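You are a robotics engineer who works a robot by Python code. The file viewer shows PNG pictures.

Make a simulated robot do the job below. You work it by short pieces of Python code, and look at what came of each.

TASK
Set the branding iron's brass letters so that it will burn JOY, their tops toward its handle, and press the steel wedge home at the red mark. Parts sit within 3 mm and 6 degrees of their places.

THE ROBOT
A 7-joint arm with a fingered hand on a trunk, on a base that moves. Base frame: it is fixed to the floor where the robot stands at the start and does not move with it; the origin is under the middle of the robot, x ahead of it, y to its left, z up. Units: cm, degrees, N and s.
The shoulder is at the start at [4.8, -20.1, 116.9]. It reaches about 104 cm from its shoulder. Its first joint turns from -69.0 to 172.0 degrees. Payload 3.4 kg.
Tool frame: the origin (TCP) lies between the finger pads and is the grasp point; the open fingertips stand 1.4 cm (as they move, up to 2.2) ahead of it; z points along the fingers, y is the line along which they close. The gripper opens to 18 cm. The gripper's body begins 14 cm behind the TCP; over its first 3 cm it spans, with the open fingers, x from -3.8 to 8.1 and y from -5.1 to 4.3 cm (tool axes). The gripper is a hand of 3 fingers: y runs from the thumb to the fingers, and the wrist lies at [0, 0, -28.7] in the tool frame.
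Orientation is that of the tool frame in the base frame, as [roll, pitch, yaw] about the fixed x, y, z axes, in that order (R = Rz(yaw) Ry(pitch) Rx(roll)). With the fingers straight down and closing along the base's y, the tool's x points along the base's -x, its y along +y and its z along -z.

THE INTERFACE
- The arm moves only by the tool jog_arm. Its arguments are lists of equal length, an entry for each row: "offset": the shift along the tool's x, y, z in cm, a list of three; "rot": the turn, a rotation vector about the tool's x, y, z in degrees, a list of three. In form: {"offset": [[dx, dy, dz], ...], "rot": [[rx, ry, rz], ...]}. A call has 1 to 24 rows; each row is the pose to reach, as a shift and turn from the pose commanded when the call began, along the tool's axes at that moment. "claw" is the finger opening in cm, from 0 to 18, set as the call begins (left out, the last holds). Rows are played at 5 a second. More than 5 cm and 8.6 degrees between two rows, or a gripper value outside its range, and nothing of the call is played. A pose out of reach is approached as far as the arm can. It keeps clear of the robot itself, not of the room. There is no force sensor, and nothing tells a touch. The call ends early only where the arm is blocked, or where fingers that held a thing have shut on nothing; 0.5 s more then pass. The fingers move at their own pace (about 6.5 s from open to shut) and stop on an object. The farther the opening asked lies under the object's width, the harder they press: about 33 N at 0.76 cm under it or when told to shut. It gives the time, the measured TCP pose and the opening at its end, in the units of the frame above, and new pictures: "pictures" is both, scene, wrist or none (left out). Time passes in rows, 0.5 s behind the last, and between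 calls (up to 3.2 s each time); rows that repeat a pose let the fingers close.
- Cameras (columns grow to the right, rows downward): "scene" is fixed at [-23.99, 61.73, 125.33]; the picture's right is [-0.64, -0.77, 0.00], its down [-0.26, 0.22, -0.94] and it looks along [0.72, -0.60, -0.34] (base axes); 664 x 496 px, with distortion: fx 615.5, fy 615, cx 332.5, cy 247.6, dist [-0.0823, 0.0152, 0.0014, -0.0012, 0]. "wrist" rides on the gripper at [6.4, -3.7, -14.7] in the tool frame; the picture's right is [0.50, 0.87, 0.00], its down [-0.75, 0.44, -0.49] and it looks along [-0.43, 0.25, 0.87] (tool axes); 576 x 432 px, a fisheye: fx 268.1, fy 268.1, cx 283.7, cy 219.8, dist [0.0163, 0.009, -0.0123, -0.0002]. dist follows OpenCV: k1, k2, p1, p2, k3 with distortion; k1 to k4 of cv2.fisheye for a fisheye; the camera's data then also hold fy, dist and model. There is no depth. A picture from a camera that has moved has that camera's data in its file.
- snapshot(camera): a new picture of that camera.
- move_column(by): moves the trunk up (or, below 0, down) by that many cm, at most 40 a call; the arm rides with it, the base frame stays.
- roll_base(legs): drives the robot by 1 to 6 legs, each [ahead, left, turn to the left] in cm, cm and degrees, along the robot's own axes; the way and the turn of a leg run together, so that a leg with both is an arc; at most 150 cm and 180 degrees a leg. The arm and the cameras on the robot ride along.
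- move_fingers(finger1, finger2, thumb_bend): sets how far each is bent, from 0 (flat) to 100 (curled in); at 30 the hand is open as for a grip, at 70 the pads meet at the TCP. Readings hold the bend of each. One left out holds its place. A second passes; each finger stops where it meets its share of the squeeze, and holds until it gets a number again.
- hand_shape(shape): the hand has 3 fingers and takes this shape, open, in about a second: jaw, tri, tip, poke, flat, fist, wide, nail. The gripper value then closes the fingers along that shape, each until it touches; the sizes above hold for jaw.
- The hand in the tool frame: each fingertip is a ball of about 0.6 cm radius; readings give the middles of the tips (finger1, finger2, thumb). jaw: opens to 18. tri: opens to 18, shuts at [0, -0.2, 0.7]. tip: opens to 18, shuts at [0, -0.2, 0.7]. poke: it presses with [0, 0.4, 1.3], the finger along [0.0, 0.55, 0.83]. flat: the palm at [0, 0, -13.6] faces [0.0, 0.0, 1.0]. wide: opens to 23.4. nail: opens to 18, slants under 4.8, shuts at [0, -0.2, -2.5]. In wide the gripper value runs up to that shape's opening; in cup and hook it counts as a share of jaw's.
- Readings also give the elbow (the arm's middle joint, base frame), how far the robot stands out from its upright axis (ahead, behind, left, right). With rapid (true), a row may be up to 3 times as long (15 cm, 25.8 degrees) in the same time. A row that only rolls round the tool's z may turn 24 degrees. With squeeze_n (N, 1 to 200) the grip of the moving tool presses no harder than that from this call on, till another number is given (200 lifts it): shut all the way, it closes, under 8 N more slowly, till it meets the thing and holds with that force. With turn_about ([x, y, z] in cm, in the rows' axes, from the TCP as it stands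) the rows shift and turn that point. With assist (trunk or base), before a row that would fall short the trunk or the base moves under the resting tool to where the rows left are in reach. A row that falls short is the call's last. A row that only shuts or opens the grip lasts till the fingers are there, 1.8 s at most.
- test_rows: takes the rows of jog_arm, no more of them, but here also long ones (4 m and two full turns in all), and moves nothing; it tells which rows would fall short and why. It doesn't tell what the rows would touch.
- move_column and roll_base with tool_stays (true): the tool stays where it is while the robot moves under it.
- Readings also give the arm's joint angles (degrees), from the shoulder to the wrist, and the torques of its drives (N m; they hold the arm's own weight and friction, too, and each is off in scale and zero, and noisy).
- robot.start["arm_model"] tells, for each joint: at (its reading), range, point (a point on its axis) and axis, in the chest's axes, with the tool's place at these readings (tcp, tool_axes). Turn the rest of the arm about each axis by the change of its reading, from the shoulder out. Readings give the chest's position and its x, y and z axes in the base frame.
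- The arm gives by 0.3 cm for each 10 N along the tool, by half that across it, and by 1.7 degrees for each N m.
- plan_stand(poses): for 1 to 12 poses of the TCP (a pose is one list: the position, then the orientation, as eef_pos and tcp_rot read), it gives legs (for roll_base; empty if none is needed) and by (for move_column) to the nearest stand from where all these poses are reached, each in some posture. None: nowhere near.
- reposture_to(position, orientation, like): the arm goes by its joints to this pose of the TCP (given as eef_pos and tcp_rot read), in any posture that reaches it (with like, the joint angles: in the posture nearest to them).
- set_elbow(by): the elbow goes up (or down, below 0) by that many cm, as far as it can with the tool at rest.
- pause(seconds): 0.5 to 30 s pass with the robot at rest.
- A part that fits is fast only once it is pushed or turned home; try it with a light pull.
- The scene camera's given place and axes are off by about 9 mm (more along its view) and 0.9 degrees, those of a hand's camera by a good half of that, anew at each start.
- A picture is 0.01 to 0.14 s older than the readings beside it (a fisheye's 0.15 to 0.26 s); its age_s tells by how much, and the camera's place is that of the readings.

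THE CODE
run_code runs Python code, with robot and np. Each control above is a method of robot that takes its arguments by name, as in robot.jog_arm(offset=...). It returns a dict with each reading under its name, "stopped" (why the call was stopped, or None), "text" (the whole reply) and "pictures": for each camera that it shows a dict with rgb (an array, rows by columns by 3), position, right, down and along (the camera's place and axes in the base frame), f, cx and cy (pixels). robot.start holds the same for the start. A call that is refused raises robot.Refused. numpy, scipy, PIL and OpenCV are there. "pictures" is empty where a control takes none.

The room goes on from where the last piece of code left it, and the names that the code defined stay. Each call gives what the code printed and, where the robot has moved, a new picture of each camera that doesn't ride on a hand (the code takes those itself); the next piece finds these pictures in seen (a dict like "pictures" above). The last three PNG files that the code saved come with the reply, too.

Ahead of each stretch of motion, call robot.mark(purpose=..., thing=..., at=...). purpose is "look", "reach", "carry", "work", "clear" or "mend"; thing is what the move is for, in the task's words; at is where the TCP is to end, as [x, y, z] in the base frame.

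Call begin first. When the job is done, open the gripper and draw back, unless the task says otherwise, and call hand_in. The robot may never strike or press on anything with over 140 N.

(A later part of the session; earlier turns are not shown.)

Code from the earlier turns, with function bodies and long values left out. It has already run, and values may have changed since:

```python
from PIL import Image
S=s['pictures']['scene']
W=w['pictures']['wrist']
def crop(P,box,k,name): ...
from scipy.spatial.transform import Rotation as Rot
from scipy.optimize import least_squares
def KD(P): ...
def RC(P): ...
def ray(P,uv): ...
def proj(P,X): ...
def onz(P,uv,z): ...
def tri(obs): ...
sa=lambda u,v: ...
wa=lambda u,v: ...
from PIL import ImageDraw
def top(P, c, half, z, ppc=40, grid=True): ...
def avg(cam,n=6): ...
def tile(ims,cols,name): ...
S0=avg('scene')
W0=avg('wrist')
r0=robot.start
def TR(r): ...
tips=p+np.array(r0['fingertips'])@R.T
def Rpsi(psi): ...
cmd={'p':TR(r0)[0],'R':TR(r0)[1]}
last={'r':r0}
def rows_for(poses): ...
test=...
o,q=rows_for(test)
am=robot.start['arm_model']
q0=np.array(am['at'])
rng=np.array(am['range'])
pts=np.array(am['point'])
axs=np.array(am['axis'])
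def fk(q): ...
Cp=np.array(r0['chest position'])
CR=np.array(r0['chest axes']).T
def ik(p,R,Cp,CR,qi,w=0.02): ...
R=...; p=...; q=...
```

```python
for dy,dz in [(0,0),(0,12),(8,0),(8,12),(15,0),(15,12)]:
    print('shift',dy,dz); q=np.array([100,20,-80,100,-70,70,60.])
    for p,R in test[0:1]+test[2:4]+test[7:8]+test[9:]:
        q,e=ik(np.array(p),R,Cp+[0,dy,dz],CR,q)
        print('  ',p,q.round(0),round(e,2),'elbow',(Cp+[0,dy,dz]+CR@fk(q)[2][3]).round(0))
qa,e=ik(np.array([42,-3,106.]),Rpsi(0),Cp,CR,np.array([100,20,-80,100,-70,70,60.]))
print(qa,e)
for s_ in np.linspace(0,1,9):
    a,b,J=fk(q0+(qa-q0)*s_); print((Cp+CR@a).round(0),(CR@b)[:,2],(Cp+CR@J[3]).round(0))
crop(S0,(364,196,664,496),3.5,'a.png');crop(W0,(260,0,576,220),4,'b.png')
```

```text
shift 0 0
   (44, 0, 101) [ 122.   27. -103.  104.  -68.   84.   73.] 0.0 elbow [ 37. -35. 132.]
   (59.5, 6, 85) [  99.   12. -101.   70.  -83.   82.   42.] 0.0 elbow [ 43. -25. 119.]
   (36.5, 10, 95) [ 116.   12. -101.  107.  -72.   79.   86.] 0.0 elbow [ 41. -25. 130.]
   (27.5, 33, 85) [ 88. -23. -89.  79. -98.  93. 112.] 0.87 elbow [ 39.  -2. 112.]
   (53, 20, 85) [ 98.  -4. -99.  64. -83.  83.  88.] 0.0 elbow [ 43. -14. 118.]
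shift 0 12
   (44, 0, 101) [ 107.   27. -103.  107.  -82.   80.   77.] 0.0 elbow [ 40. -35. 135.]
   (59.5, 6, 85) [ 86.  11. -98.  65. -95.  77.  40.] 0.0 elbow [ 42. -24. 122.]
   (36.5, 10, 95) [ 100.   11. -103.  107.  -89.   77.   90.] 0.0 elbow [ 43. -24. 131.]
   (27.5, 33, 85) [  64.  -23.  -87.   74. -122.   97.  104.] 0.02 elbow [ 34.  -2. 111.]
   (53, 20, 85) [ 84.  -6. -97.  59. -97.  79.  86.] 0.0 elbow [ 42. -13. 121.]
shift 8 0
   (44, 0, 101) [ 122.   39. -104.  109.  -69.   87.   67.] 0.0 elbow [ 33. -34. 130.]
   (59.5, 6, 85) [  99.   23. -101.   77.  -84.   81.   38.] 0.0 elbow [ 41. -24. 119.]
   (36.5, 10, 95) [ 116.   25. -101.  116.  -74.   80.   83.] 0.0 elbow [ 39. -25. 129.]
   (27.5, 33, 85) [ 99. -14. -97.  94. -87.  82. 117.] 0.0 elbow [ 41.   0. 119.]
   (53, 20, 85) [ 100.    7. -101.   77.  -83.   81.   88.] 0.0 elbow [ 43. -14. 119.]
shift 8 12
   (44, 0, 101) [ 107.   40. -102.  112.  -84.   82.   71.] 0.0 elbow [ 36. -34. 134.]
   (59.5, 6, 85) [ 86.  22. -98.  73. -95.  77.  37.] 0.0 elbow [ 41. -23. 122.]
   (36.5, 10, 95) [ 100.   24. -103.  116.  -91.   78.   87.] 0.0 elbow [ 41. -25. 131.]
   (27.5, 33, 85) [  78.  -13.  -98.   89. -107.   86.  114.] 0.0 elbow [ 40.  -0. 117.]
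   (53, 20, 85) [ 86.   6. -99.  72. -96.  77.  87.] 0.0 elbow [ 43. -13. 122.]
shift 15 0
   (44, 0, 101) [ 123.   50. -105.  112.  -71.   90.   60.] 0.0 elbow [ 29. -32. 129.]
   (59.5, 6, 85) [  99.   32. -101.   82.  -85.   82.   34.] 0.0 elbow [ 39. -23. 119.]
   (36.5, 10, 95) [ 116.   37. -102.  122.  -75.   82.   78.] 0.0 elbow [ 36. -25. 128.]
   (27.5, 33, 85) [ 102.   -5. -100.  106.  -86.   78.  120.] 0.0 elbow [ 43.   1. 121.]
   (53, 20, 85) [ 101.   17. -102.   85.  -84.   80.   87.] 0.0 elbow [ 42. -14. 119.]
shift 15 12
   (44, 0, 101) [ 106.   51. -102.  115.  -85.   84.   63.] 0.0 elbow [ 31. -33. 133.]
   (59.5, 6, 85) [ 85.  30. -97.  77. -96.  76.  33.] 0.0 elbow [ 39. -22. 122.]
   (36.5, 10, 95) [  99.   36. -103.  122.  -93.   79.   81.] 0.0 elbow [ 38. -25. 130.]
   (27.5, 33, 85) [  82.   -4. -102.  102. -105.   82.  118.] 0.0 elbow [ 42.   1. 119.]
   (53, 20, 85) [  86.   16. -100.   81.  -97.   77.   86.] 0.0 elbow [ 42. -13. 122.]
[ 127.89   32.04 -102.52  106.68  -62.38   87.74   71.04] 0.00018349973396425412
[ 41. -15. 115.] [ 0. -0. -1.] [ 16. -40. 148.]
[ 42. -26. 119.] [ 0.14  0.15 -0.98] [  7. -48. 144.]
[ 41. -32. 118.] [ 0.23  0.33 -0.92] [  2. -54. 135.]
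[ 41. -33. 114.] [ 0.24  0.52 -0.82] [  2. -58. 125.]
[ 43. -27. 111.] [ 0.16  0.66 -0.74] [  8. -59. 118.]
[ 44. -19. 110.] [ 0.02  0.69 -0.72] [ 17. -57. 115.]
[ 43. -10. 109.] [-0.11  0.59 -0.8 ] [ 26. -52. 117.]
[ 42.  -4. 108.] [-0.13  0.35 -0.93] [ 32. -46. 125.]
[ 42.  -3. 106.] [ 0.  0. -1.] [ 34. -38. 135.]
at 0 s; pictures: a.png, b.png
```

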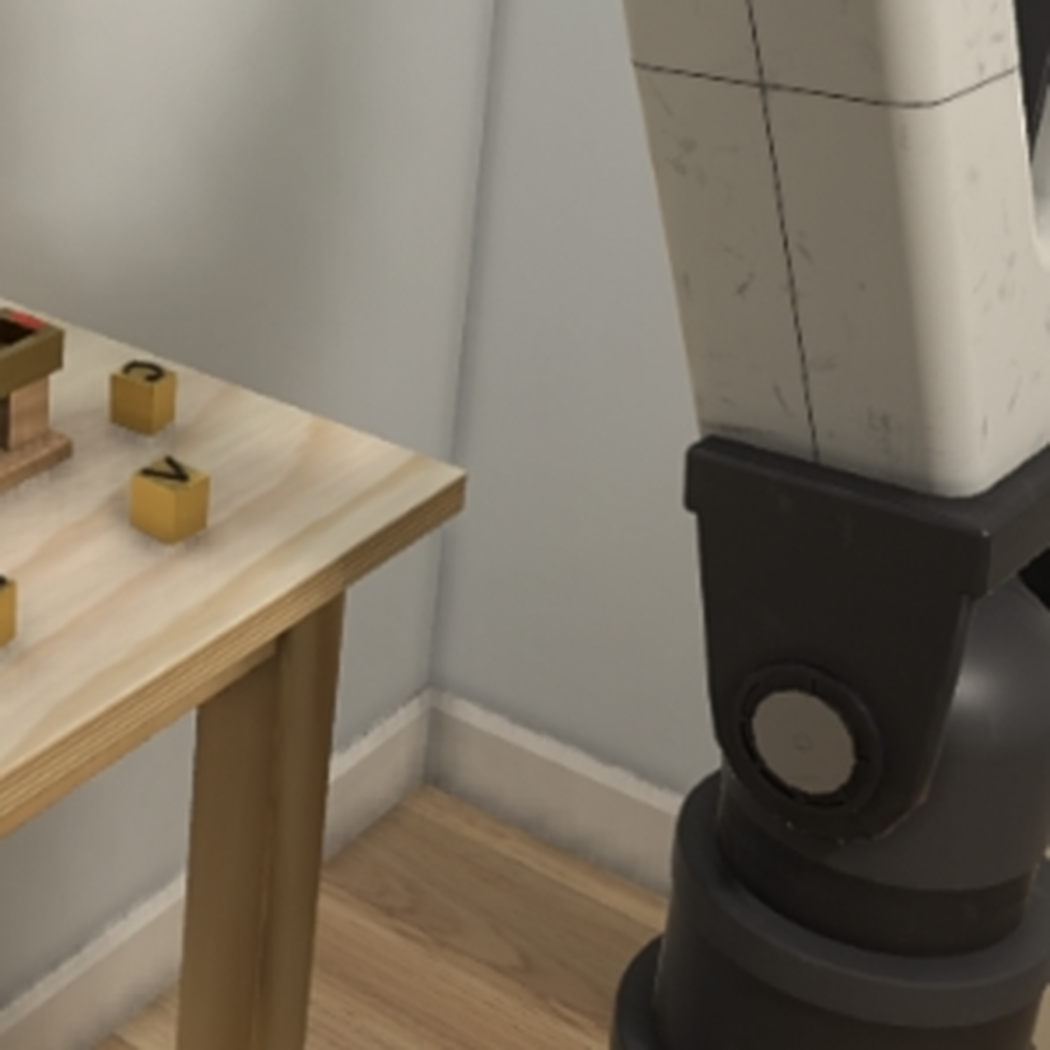

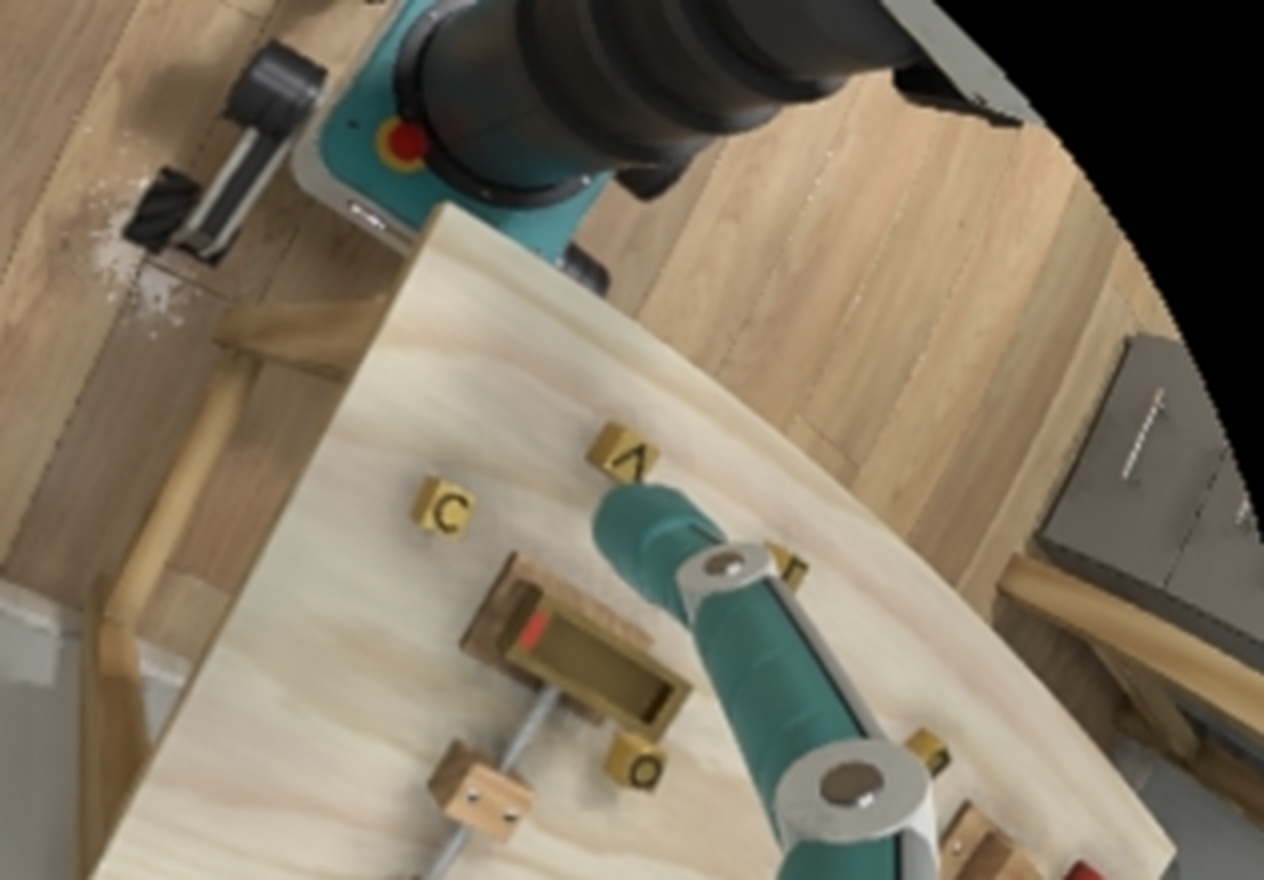

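```python
wb=lambda u,v:(260+u/4-.5,v/4-.5)
print('room corner',onz(S0,(487,420),0),onz(W0,wa(258,192),0),onz(W0,wa(290,85),0))
print('leg foot',onz(W0,wb(215,338),0),onz(W0,wb(232,310),0))
print('wheel',onz(W0,wb(150,250),4),onz(W0,wb(215,262),6),onz(W0,wb(125,225),4))
print('base front',onz(W0,wb(300,190),18),onz(W0,wb(405,252),18))
print('left leg',onz(W0,wb(1005,580),0),'cabinet',onz(W0,wb(1040,545),0))
print('table edge',onz(W0,wb(445,203),82.7),onz(W0,wb(900,560),82.7),onz(W0,wb(1175,855),82.7))
```

```text
room corner [ 77.08 -89.97   0.  ] [ 75.05 -87.37   0.  ] [ 46.46 -90.19   0.  ]
leg foot [29.41 -6.06  0.  ] [25.49 -6.12  0.  ]
wheel [ 24.62 -17.85   4.  ] [ 22.25 -11.12   6.  ] [ 23.53 -21.68   4.  ]
base front [12.46 -8.63 18.  ] [11.79  3.63 18.  ]
left leg [-18.38 114.03   0.  ] cabinet [-27.81 116.62   0.  ]
table edge [22.49 -9.11 82.7 ] [20.3  21.66 82.7 ] [15.76 64.21 82.7 ]
at 0 s; pictures: none, as the robot has not moved
```

```python
robot.mark(purpose='reach',thing='brass letter Y',at=[58.6,5.0,85.3])
r=robot.roll_base(legs=[[-4,10,0]]);print(r['text'])
if r['stopped'] is None:
    Cp=np.array(r['chest position']);CR=np.array(r['chest axes']).T
    W1=avg('wrist');S1=avg('scene');r1=r
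    qa,e=ik(np.array([42,2,102.]),Rpsi(5),Cp,CR,np.array([120,30,-100,100,-70,80,70.]));print(qa,e)
    r=robot.reposture_to(position=[42,2,102],orientation=[180,0,-85],like=qa.tolist());print(r['text'])
    W2=avg('wrist');S2=avg('scene');r2=r
    cmd['p']=np.array([42,2,102.]);cmd['R']=Rpsi(5)
    crop(W1,(0,0,576,432),2,'a.png');crop(W2,(0,0,576,432),2,'b.png')
```

```text
t: 1.9
eef_pos: [37.56, -4.7, 115.1]
tcp_rot: [-180.0, -0.1, 179.8]
grip_width: 18.01
shape: jaw
bend: [30.0, 30.0, 30.0]
fingertips: [[8.29, 4.81, 0.71], [-8.26, 4.9, 0.62], [-0.02, -9.55, 0.71]]
joint angles: [-9.4, 147.2, 31.8, 107.9, -36.4, 78.9, 126.9]
joint torques: [13.53, 5.8, 4.72, -7.08, 0.51, -0.14, -0.01]
elbow: [11.69, -29.21, 148.36]
trunk travel left (down, up): [-27.6, 26.6]
robot x, y, heading: [-3.88, 10.22, 0.1]
stands out: [51.0, 28.5, 26.9, 48.4]
chest position: [-0.86, 10.07, 116.8]
chest axes: [[0.9953, -0.0014, -0.0969], [0.0017, 1.0, 0.0032], [0.0969, -0.0033, 0.9953]]
[ 123.19   38.98 -104.41  105.61  -68.5    87.89   58.41] 0.00016615368524242058
Traceback (most recent call last):
  File "code9", line 8, in <module>
    r=robot.reposture_to(position=[42,2,102],orientation=[180,0,-85],like=qa.tolist());print(r['text'])
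Refused: it found no way there; nothing moved
at 2 s; pictures: scene
```

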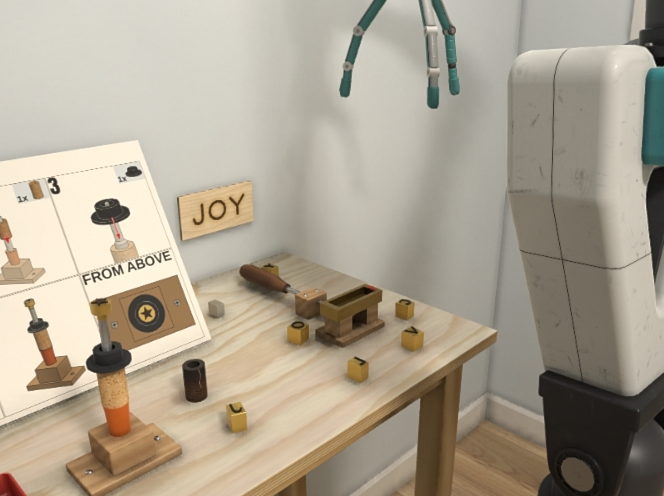

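```python
qs=np.array(r['joint angles']);ps=Cp+CR@fk(qs)[0]
def dev(qa):
    pe=Cp+CR@fk(qa)[0];m=0;m2=0;zl=1e9
    for s_ in np.linspace(0,1,21):
        a=Cp+CR@fk(qs+(qa-qs)*s_)[0];u=np.clip((a-ps)@(pe-ps)/((pe-ps)@(pe-ps)),0,1)
        m=max(m,np.linalg.norm(a-ps-u*(pe-ps)));m2=max(m2,np.linalg.norm(a-ps-s_*(pe-ps)));zl=min(zl,a[2])
    return round(m,1),round(m2,1),round(zl,1)
for p in [(42,2,102),(42,-3,104),(46,-4,104),(50,-2,104),(50,0,100),(52,2,108),(45,-8,106),(55,4,100)]:
    qa,e=ik(np.array(p),Rpsi(10),Cp,CR,np.array([120,30,-100,100,-70,80,70.]));print(p,qa.round(0),dev(qa))
crop(W1,(0,0,576,432),2,'a.png')
```

```text
(42, 2, 102) [ 123.   39. -104.  106.  -69.   88.   53.] (np.float64(20.5), np.float64(22.9), np.float64(102.0))
(42, -3, 104) [ 126.   46. -105.  106.  -68.   91.   48.] (np.float64(21.3), np.float64(22.0), np.float64(103.8))
(46, -4, 104) [ 125.   44. -107.   99.  -69.   91.   42.] (np.float64(22.6), np.float64(23.2), np.float64(103.4))
(50, -2, 104) [ 124.   39. -107.   91.  -68.   91.   39.] (np.float64(23.7), np.float64(24.8), np.float64(103.0))
(50, 0, 100) [ 119.   37. -106.   92.  -72.   88.   42.] (np.float64(23.7), np.float64(25.3), np.float64(99.6))
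(52, 2, 108) [ 127.   31. -108.   82.  -64.   92.   38.] (np.float64(23.9), np.float64(26.3), np.float64(106.1))
(45, -8, 106) [ 128.   49. -108.  100.  -68.   94.   38.] (np.float64(22.3), np.float64(22.4), np.float64(104.9))
(55, 4, 100) [ 117.   28. -106.   79.  -70.   88.   38.] (np.float64(25.4), np.float64(28.0), np.float64(99.0))
at 2 s; pictures: a.png
```

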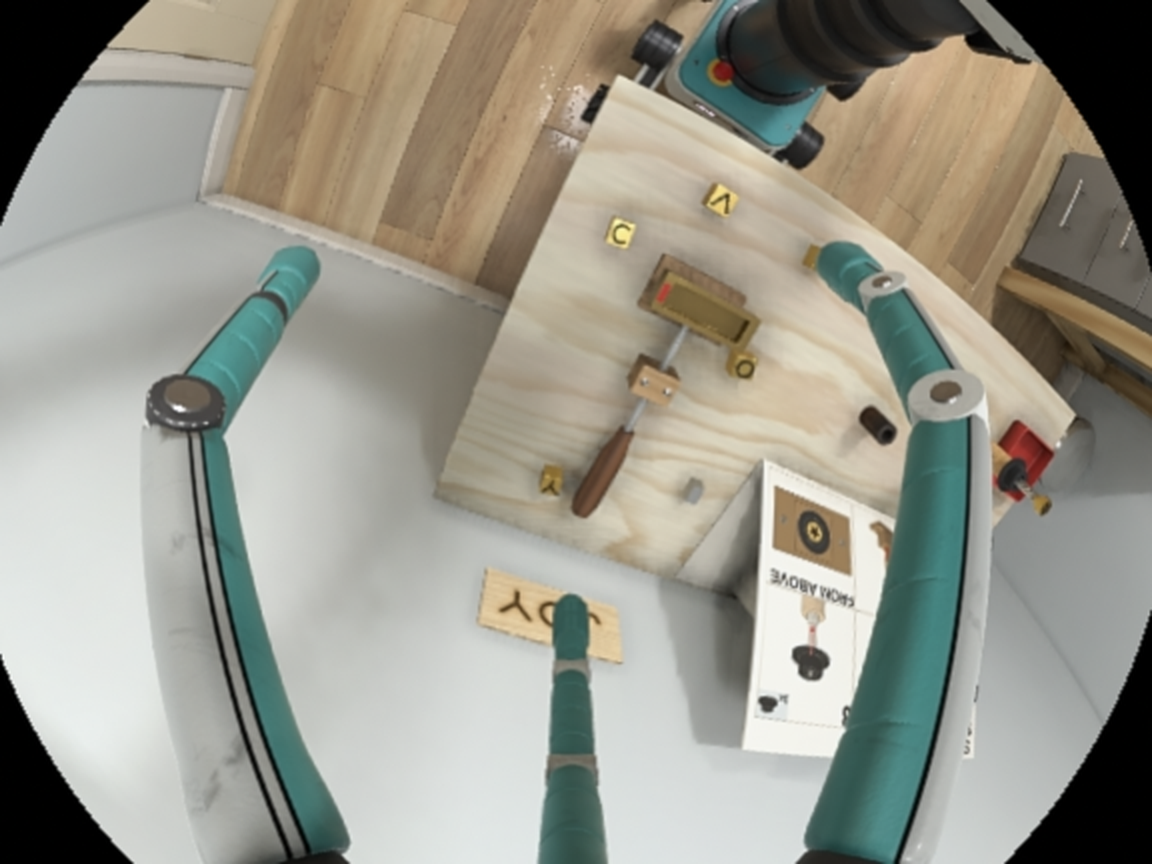

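```python
def ik3(p,R,q3,qi):
    def f(q):
        a,b,_=fk(q)
        return np.r_[Cp+CR@a-p,Rot.from_matrix(R.T@CR@b).as_rotvec(degrees=True),.1*(q[0]-q3)]
    s=least_squares(f,qi,bounds=(rng[:,0],rng[:,1]));return s.x,np.abs(s.fun[:6]).max()
for p in [(42,2,102),(39,2,102),(39,5,102),(36,2,102),(42,6,102),(39,2,107)]:
  for q1 in (100,112,124,136):
    qa,e=ik3(np.array(p),Rpsi(10),q1,np.array([120,30,-100,100,-70,80,70.]));print(p,qa.round(0),round(e,2),np.array(dev(qa)))
```

```text
(42, 2, 102) [100.  38. -75. 105. -81. 107.  59.] 0.0 [ 21.7  24.  101.4]
(42, 2, 102) [112.  40. -90. 105. -75.  97.  56.] 0.0 [ 21.   23.4 102. ]
(42, 2, 102) [ 124.   39. -105.  106.  -68.   87.   53.] 0.0 [ 20.5  22.8 102. ]
(42, 2, 102) [ 136.   36. -121.  106.  -60.   78.   48.] 0.0 [ 19.6  21.9 102. ]
(39, 2, 102) [100.  39. -74. 110. -80. 106.  63.] 0.0 [ 20.7  22.8 101.7]
(39, 2, 102) [112.  41. -89. 110. -74.  97.  61.] 0.0 [ 20.1  22.3 102. ]
(39, 2, 102) [ 124.   40. -104.  111.  -68.   88.   57.] 0.0 [ 19.6  21.9 102. ]
(39, 2, 102) [ 136.   38. -119.  111.  -61.   78.   53.] 0.0 [ 18.9  21.2 102. ]
(39, 5, 102) [100.  34. -74. 108. -80. 106.  66.] 0.0 [ 20.4  23.6 101.8]
(39, 5, 102) [112.  36. -89. 109. -74.  96.  63.] 0.0 [ 19.7  23.  102. ]
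(39, 5, 102) [ 124.   36. -104.  109.  -67.   86.   60.] 0.0 [ 19.1  22.4 102. ]
(39, 5, 102) [ 136.   33. -119.  110.  -59.   76.   55.] 0.0 [ 18.4  21.6 102. ]
(36, 2, 102) [100.  40. -73. 115. -78. 106.  68.] 0.0 [ 19.7  21.5 101.9]
(36, 2, 102) [112.  42. -88. 116. -73.  97.  65.] 0.0 [ 19.2  21.3 102. ]
(36, 2, 102) [ 124.   42. -102.  116.  -68.   88.   61.] 0.0 [ 18.7  20.9 102. ]
(36, 2, 102) [ 136.   39. -116.  116.  -62.   79.   57.] 0.0 [ 18.2  20.4 102. ]
(42, 6, 102) [100.  32. -75. 103. -82. 106.  62.] 0.0 [ 21.4  25.1 101.5]
(42, 6, 102) [112.  34. -90. 103. -74.  96.  60.] 0.0 [ 20.6  24.3 102. ]
(42, 6, 102) [ 124.   33. -105.  103.  -67.   86.   56.] 0.0 [ 19.9  23.6 102. ]
(42, 6, 102) [ 136.   30. -121.  104.  -58.   75.   51.] 0.0 [ 19.   22.5 102. ]
(39, 2, 107) [100.  36. -66. 107. -78. 114.  64.] 0.0 [ 20.5  22.9 105.5]
(39, 2, 107) [112.  39. -82. 107. -72. 104.  61.] 0.0 [ 20.   22.3 106.7]
(39, 2, 107) [124.  40. -97. 107. -66.  95.  57.] 0.0 [ 19.6  22.  107. ]
(39, 2, 107) [ 136.   39. -112.  108.  -59.   86.   52.] 0.0 [ 19.1  21.4 107. ]
at 2 s; pictures: none, as the robot has not moved
```

```python
robot.mark(purpose='reach',thing='brass letter Y',at=[58.6,5.0,85.3])
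for p,q1 in [((38,3,102),130),((36,2,102),134),((34,1,102),136),((33,-2,104),138)]:
    qa,e=ik3(np.array(p),Rpsi(5),q1,np.array([120,30,-100,100,-70,80,70.]));print(p,qa.round(0),np.array(dev(qa)))
    try:
        r=robot.reposture_to(position=list(p),orientation=[180,0,-85],like=qa.tolist())
    except robot.Refused as ex:
        print(ex);continue
    print(r['text'])
    W2=avg('wrist');S2=avg('scene');r2=r
    cmd['p']=np.array(p,float);cmd['R']=Rpsi(5)
    crop(W2,(0,0,576,432),2,'b.png');break
```

```text
(38, 3, 102) [ 130.   38. -110.  112.  -64.   82.   62.] [ 18.8  21.4 102. ]
it found no way there; nothing moved
(36, 2, 102) [ 134.   40. -114.  116.  -63.   80.   63.] [ 18.3  20.5 102. ]
it found no way there; nothing moved
(34, 1, 102) [ 136.   42. -115.  120.  -62.   80.   64.] [ 17.9  19.8 102. ]
it found no way there; nothing moved
(33, -2, 104) [ 138.   48. -114.  122.  -62.   84.   61.] [ 18.3  19.2 104. ]
it found no way there; nothing moved
at 2 s; pictures: scene
```

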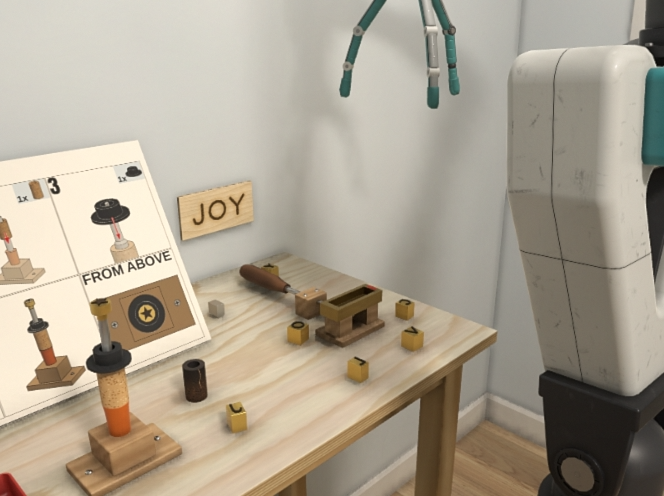

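```python
def dev2(qs,qa):
    ps=Cp+CR@fk(qs)[0];pe=Cp+CR@fk(qa)[0];m=0;m2=0;zl=1e9;tl=0
    for s_ in np.linspace(0,1,21):
        a,b,_=fk(qs+(qa-qs)*s_);a=Cp+CR@a;u=np.clip((a-ps)@(pe-ps)/((pe-ps)@(pe-ps)+1e-9),0,1)
        m=max(m,np.linalg.norm(a-ps-u*(pe-ps)));m2=max(m2,np.linalg.norm(a-ps-s_*(pe-ps)));zl=min(zl,a[2]);tl=max(tl,np.degrees(np.arccos(-(CR@b)[2,2])))
    return np.array([m,m2,zl-min(ps[2],pe[2]),tl]).round(1)
for p in [(32,-8,104),(35,-12,104),(35,-20,104),(30,-25,104)]:
    qa,e=ik3(np.array(p),Rpsi(5),130,np.array([120,30,-100,100,-70,80,70.]));print(p,qa.round(0),round(e,2),dev2(qs,qa))
qa,e=ik3(np.array([42,2,102]),Rpsi(5),128,np.array([120,30,-100,100,-70,80,70.]))
for p in [(37.6,-4.7,115),(37,-4,106),(36,-4,102),(34,-8,104)]:
  for q1 in (-45,-30,-15,0,15):
    qb,e=ik3(np.array(p),Rpsi(-20),q1,qs.clip(rng[:,0]+1,rng[:,1]-1));print(p,qb.round(0),round(e,2),dev2(qb,qa),(Cp+CR@fk(qb)[2][3]).round(0))
for tp in [((38,3,102),Rpsi(5)),((36,-4,104),Rpsi(5)),((58.6,5,90),Rpsi(18))]:
    o,q=rows_for([tp]) if False else (None,None)
cmd['p'],cmd['R']=TR(r1)
for tp in [((38,3,102),Rpsi(5)),((36,-4,104),Rpsi(5)),((58.6,5,90),Rpsi(18))]:
    o,q=rows_for([tp]);t=robot.test_rows(offset=o,rot=q);print(t['text'])
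```

```text
(32, -8, 104) [ 130.   60. -103.  124.  -66.   94.   58.] 0.0 [18.2 18.6  0.  30.5]
(35, -12, 104) [ 130.   64. -105.  119.  -69.   97.   50.] 0.0 [17.5 19.4 -0.2 28.3]
(35, -20, 104) [ 130.   75. -104.  116.  -73.  103.   38.] 0.0 [14.7 19.6 -0.7 22.5]
(30, -25, 104) [130.  86. -99. 121. -74. 110.  32.] 0.0 [13.  19.  -0.4 16.6]
(37.6, -4.7, 115) [-45. 132.  81. 105. -59. 103.  78.] 0.0 [21.6 23.8  0.  36. ] [ 23. -36. 134.]
(37.6, -4.7, 115) [-30. 135.  61. 106. -52.  94.  72.] 0.0 [20.3 22.5  0.  37.6] [ 19. -35. 140.]
(37.6, -4.7, 115) [-15. 142.  40. 107. -42.  83.  62.] 0.0 [19.7 22.   0.  40. ] [ 14. -32. 145.]
(37.6, -4.7, 115) [ -8. 147.  30. 108. -36.  78.  55.] 0.14 [19.5 22.   0.  41.5] [ 11. -29. 148.]
(37.6, -4.7, 115) [ -7. 147.  29. 109. -36.  78.  55.] 0.38 [19.1 21.7  0.  41.6] [ 11. -29. 148.]
(37, -4, 106) [-45. 131.  70. 114. -63.  90.  80.] 0.0 [19.2 21.4 -0.3 35.9] [ 23. -37. 133.]
(37, -4, 106) [-30. 136.  50. 115. -55.  80.  74.] 0.0 [18.3 20.3 -0.3 37.6] [ 19. -35. 139.]
(37, -4, 106) [-15. 146.  29. 117. -43.  67.  62.] 0.0 [18.4 20.5 -0.2 40.9] [ 15. -30. 147.]
(37, -4, 106) [-13. 147.  27. 117. -41.  66.  60.] 0.22 [18.1 20.2 -0.2 41.3] [ 14. -29. 147.]
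(37, -4, 106) [-12. 147.  26. 118. -41.  66.  60.] 0.44 [17.6 19.8 -0.2 41.4] [ 14. -29. 147.]
(36, -4, 102) [-45. 130.  65. 118. -65.  84.  82.] 0.0 [18.2 20.1 -1.3 35.7] [ 23. -37. 133.]
(36, -4, 102) [-30. 136.  46. 119. -58.  73.  75.] 0.0 [17.6 19.3 -0.5 37.5] [ 20. -35. 139.]
(36, -4, 102) [-17. 147.  27. 121. -45.  60.  64.] 0.03 [18.  19.6 -0.4 40.8] [ 16. -29. 146.]
(36, -4, 102) [-16. 147.  26. 121. -45.  60.  63.] 0.26 [17.6 19.3 -0.4 41. ] [ 15. -29. 146.]
(36, -4, 102) [-15. 147.  25. 122. -44.  60.  62.] 0.49 [17.2 18.9 -0.4 41.1] [ 15. -29. 147.]
(34, -8, 104) [-45. 122.  69. 121. -66.  91.  80.] 0.0 [12.8 15.8 -0.8 35.7] [ 19. -40. 131.]
(34, -8, 104) [-30. 126.  51. 121. -61.  83.  75.] 0.0 [11.9 14.8 -0.4 36.7] [ 17. -39. 136.]
(34, -8, 104) [-15. 135.  31. 122. -52.  71.  66.] 0.0 [11.9 14.7 -0.4 38.6] [ 13. -36. 142.]
(34, -8, 104) [ -5. 147.  15. 124. -41.  60.  54.] 0.08 [12.6 15.5 -0.4 41.6] [ 10. -30. 148.]
(34, -8, 104) [ -4. 147.  14. 125. -40.  60.  54.] 0.3 [12.3 15.3 -0.4 41.6] [  9. -30. 148.]
every row is in reach
fingertips at the last pose, as now bent (base frame): [[33.9, -5.7, 101.3], [32.5, 10.9, 101.3], [47.6, 3.9, 101.4]]
every row is in reach
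fingertips at the last pose, as now bent (base frame): [[31.9, -12.7, 103.3], [30.5, 3.9, 103.3], [45.6, -3.2, 103.4]]
would fall short: row 1 (row 1: joint 1, 2 at its end (1 is at the shoulder); short by 10.3 cm and 33.0 degrees; another posture of the arm reaches the last pose; with assist the robot looks for a place from which the rows are in reach)
fingertips at the last pose, as now bent (base frame): [[56.6, -4.4, 89.4], [51.5, 11.4, 89.4], [67.7, 8.0, 89.4]]
at 2 s; pictures: scene
```

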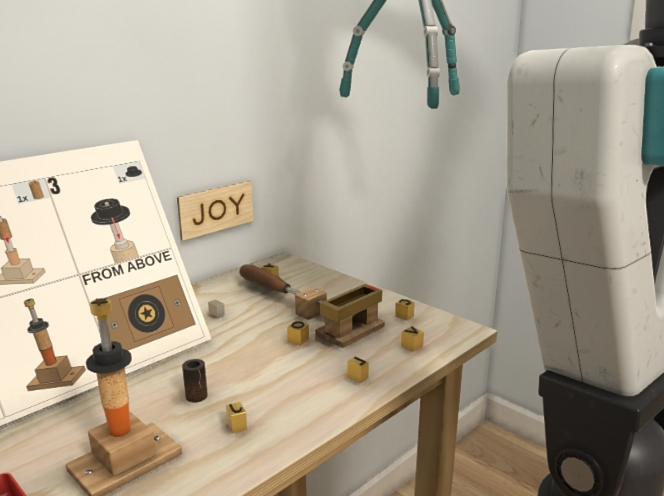

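```python
robot.mark(purpose='reach',thing='brass letter Y',at=[58.6,5.0,85.3])
ok=False
for p,q1,psi in [((36,0,104),150,5),((37,-3,106),140,-45),((36,-4,108),140,-90),((32,-8,104),140,5),((35,-12,104),140,5),((33,-15,106),140,5),((33,-20,106),140,5)]:
    qa,e=ik3(np.array(p),Rpsi(psi),q1,np.array([120,30,-100,100,-70,80,70.]));print(p,qa.round(0),dev2(qs,qa))
    try:
        r=robot.reposture_to(position=list(p),orientation=[180,0,psi-90],like=qa.tolist())
    except robot.Refused as ex:
        print(ex);continue
    print(r['text']);ok=True
    W2=avg('wrist');S2=avg('scene');r2=r
    cmd['p']=np.array(p,float);cmd['R']=Rpsi(psi)
    crop(W2,(0,0,576,432),2,'b.png');break
```

```text
(36, 0, 104) [ 150.   38. -131.  117.  -53.   73.   53.] [17.8 19.5  0.  48.2]
it found no way there; nothing moved
(37, -3, 106) [ 140.   46. -117.  114.  -60.   86.  104.] [19.4 20.1 -0.  40.7]
it found no way there; nothing moved
(36, -4, 108) [ 140.   49. -113.  114.  -60.   90.  150.] [19.6 19.8 -0.1 39.5]
it found no way there; nothing moved
(32, -8, 104) [ 140.   58. -115.  124.  -64.   89.   56.] [18.4 18.6  0.  34. ]
t: 8.5
eef_pos: [31.98, -8.04, 104.01]
tcp_rot: [179.8, 0.2, -84.9]
grip_width: 18.01
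shape: jaw
bend: [30.0, 30.0, 30.0]
fingertips: [[8.29, 4.81, 0.71], [-8.26, 4.9, 0.62], [-0.02, -9.55, 0.71]]
joint angles: [135.7, 58.0, -109.7, 124.5, -64.7, 91.1, 57.9]
joint torques: [14.86, -5.77, 7.44, -3.85, 0.7, -0.17, 0.09]
elbow: [19.1, -41.04, 130.67]
trunk travel left (down, up): [-27.6, 26.6]
robot x, y, heading: [-3.88, 10.21, 0.1]
stands out: [46.8, 28.5, 26.9, 59.3]
chest position: [-0.93, 9.77, 116.9]
chest axes: [[0.9953, -0.0013, -0.0973], [0.0017, 1.0, 0.0045], [0.0973, -0.0047, 0.9952]]
at 8 s; pictures: scene, b.png
```

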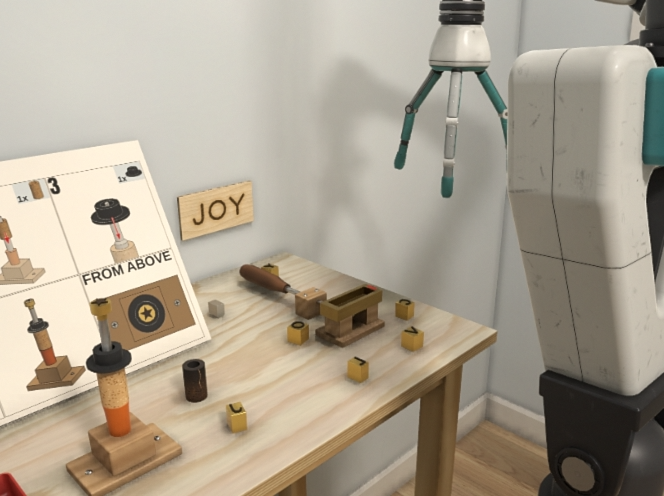

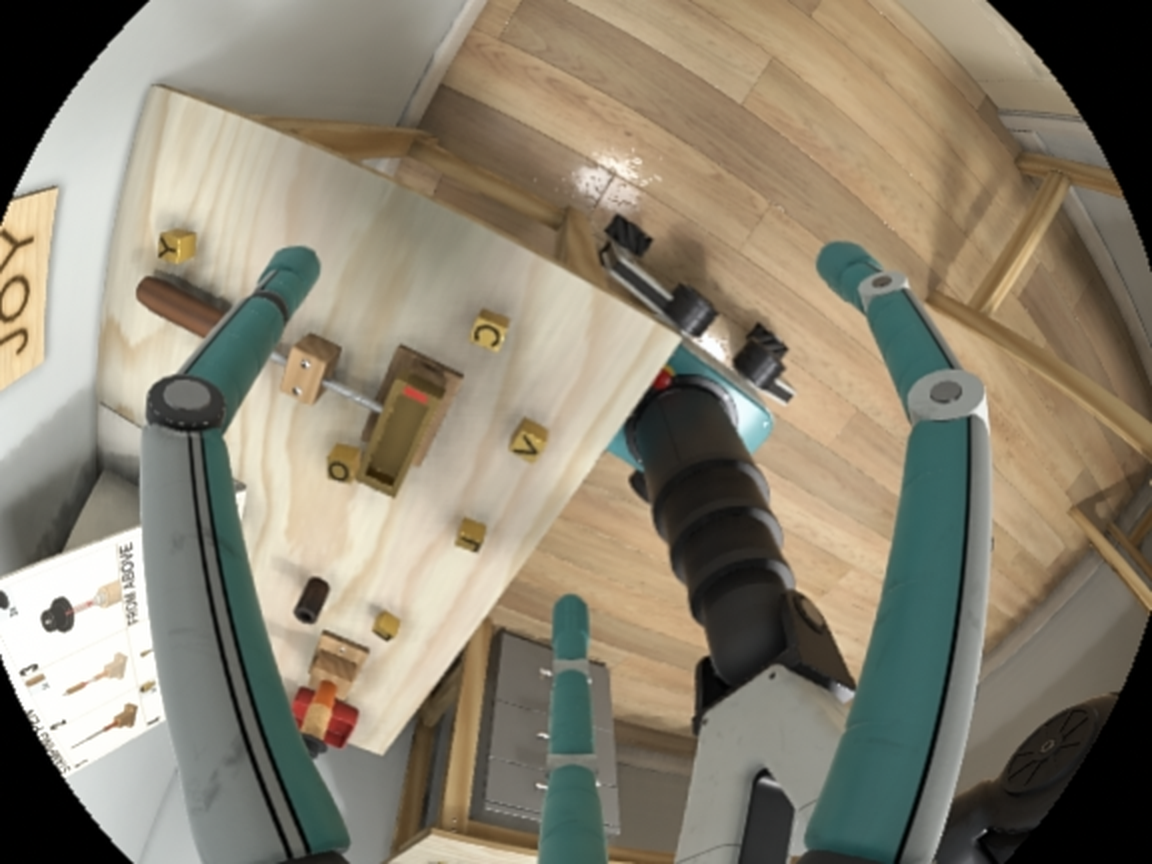

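```python
def path(wps,step=3.0,astep=7.0,ease=True):
    # wps: list of (p,R[,step]) ; returns dense poses
    out=[];p0,R0=cmd['p'],cmd['R']
    for w in wps:
        p1,R1=np.array(w[0],float),w[1];st=w[2] if len(w)>2 else step
        rv=Rot.from_matrix(R0.T@R1).as_rotvec()
        n=max(1,int(np.ceil(max(np.linalg.norm(p1-p0)/st,np.degrees(np.linalg.norm(rv))/astep)-1e-6)))
        for k in range(1,n+1): out.append((p0+(p1-p0)*k/n,R0@Rot.from_rotvec(rv*k/n).as_matrix()))
        p0,R0=p1,R1
    return out
def show(r):
    print('t',r['t'],'pos',r['eef_pos'],'rot',r['tcp_rot'],'w',r['grip_width'],'bend',r['bend'],'\n tips',r['fingertips'],'\n q',r['joint angles'],'tau',r['joint torques'],'stopped',r['stopped'])
def go(wps,step=3.0,astep=7.0,**kw):
    P=path(wps,step,astep);assert len(P)<=24,len(P)
    o,q=rows_for(P)
    t=robot.test_rows(offset=o,rot=q)
    assert 'every row is in reach' in t['text'],t['text']
    r=robot.jog_arm(offset=o,rot=q,**kw);last['r']=r
    if r['stopped'] is None: cmd['p'],cmd['R']=P[-1]
    else: print(r['text']);cmd['p'],cmd['R']=TR(r)
    show(r);print(' cmd',cmd['p']);return r
V={0:(W0,S0,r0),1:(W1,S1,r1),2:(W2,S2,r2)}
def look(r=None):
    r=r or last['r'];k=max(V)+1;V[k]=(avg('wrist'),avg('scene'),r);print('view',k);return k
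r=go([((41,1,96),Rpsi(8))],step=1.6,claw=10)
k=look();crop(V[k][0],(0,0,576,432),2,'a.png')
```

```text
t 10.9 pos [41.09, 0.84, 96.1] rot [-179.9, 0.2, -82.0] w 10.12 bend [48.0, 48.0, 47.0] 
 tips [[4.87, 2.84, 0.8], [-4.9, 2.82, 0.71], [-0.02, -5.67, 0.81]] 
 q [124.3, 39.3, -113.3, 111.0, -70.8, 78.7, 57.1] tau [19.39, -0.86, 8.31, -3.02, 0.52, -0.31, 0.08] stopped None
 cmd [41.  1. 96.]
view 3
at 11 s; pictures: scene, a.png
```

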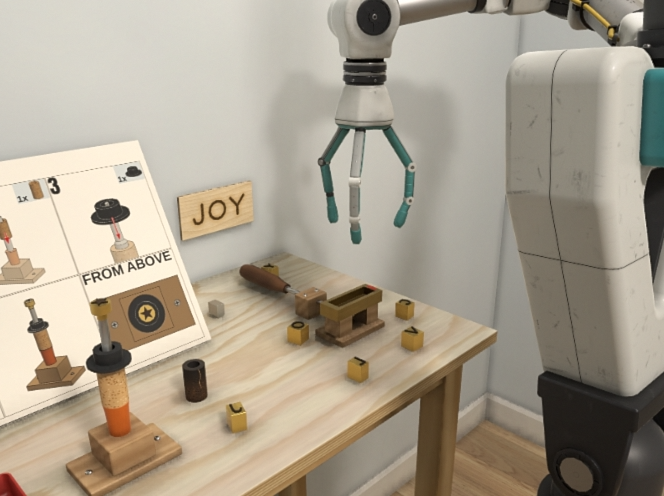

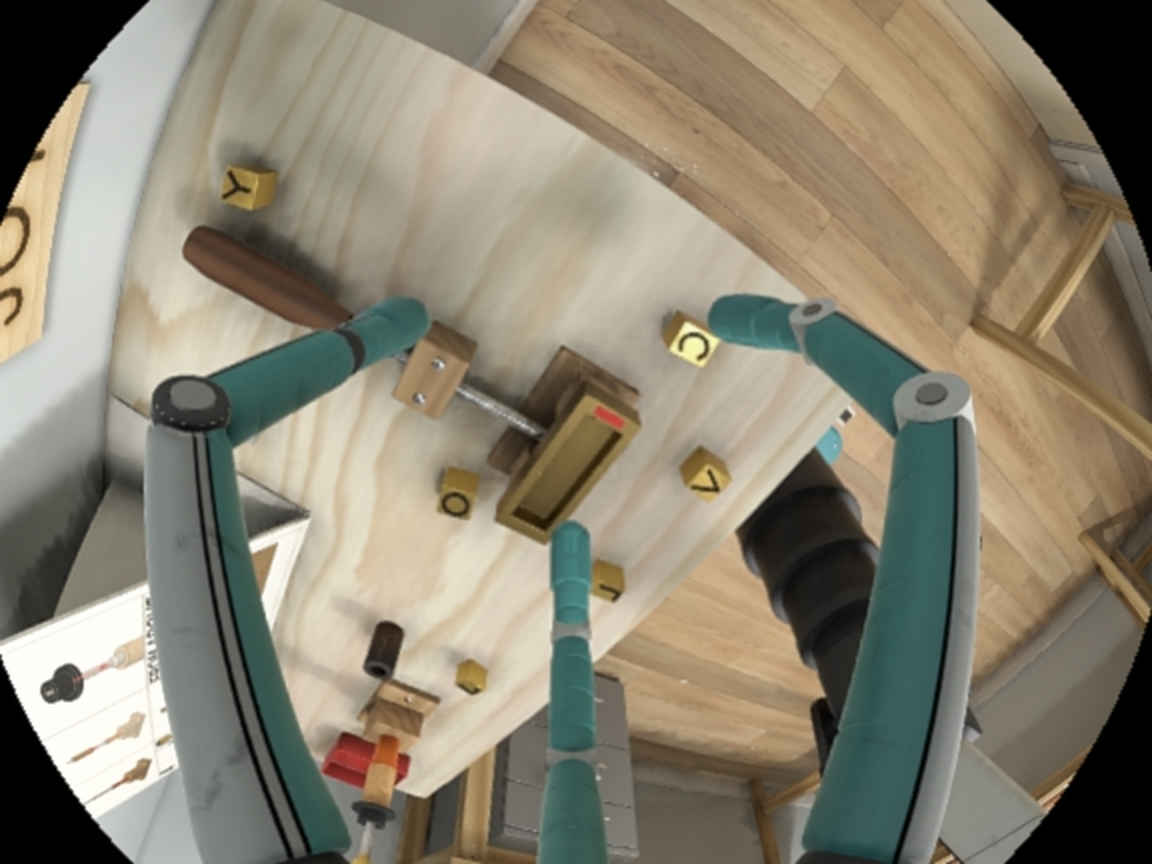

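```python
def zoom(P,c,h,k,marks=None,lines=None,gain=1.0):
    if np.isscalar(h): h=(h,h)
    u0=int(round(c[0]-h[0]));v0=int(round(c[1]-h[1]))
    a=np.clip((P['rgb']/255.)**(1/gain)*255,0,255).astype(np.uint8)
    im=Image.fromarray(a).crop((u0,v0,u0+2*h[0],v0+2*h[1])).resize((2*h[0]*k,2*h[1]*k),Image.BICUBIC);d=ImageDraw.Draw(im)
    T=lambda p:((p[0]-u0+.5)*k,(p[1]-v0+.5)*k)
    for u in range(u0,u0+2*h[0]):
        if u%10==0: x=T((u,0))[0];d.line([x,0,x,8],fill=(255,0,0));d.text((x-8,9),str(u),fill=(255,0,0))
    for v in range(v0,v0+2*h[1]):
        if v%10==0: y=T((0,v))[1];d.line([0,y,8,y],fill=(255,0,0));d.text((10,y-5),str(v),fill=(255,0,0))
    if marks is not None:
        for m in np.atleast_2d(marks): x,y=T(m);d.ellipse([x-2,y-2,x+2,y+2],fill=(0,255,255))
    if lines is not None:
        for a,b in lines:
            L=proj(P,np.linspace(a,b,6));d.line([T(x) for x in L],fill=(0,255,255),width=1)
    print('origin',u0,v0,'k',k)
    return im
zoom(V[3][0],(283,222),(45,55),10,gain=1.4).save('a.png')
zoom(V[2][0],(200,210),(40,45),12,gain=1.4).save('b.png')
zoom(V[1][0],(350,160),(40,40),12,gain=1.4).save('c.png')
```

```text
origin 238 167 k 10
origin 160 165 k 12
origin 310 120 k 12
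at 11 s; pictures: a.png, b.png, c.png
```

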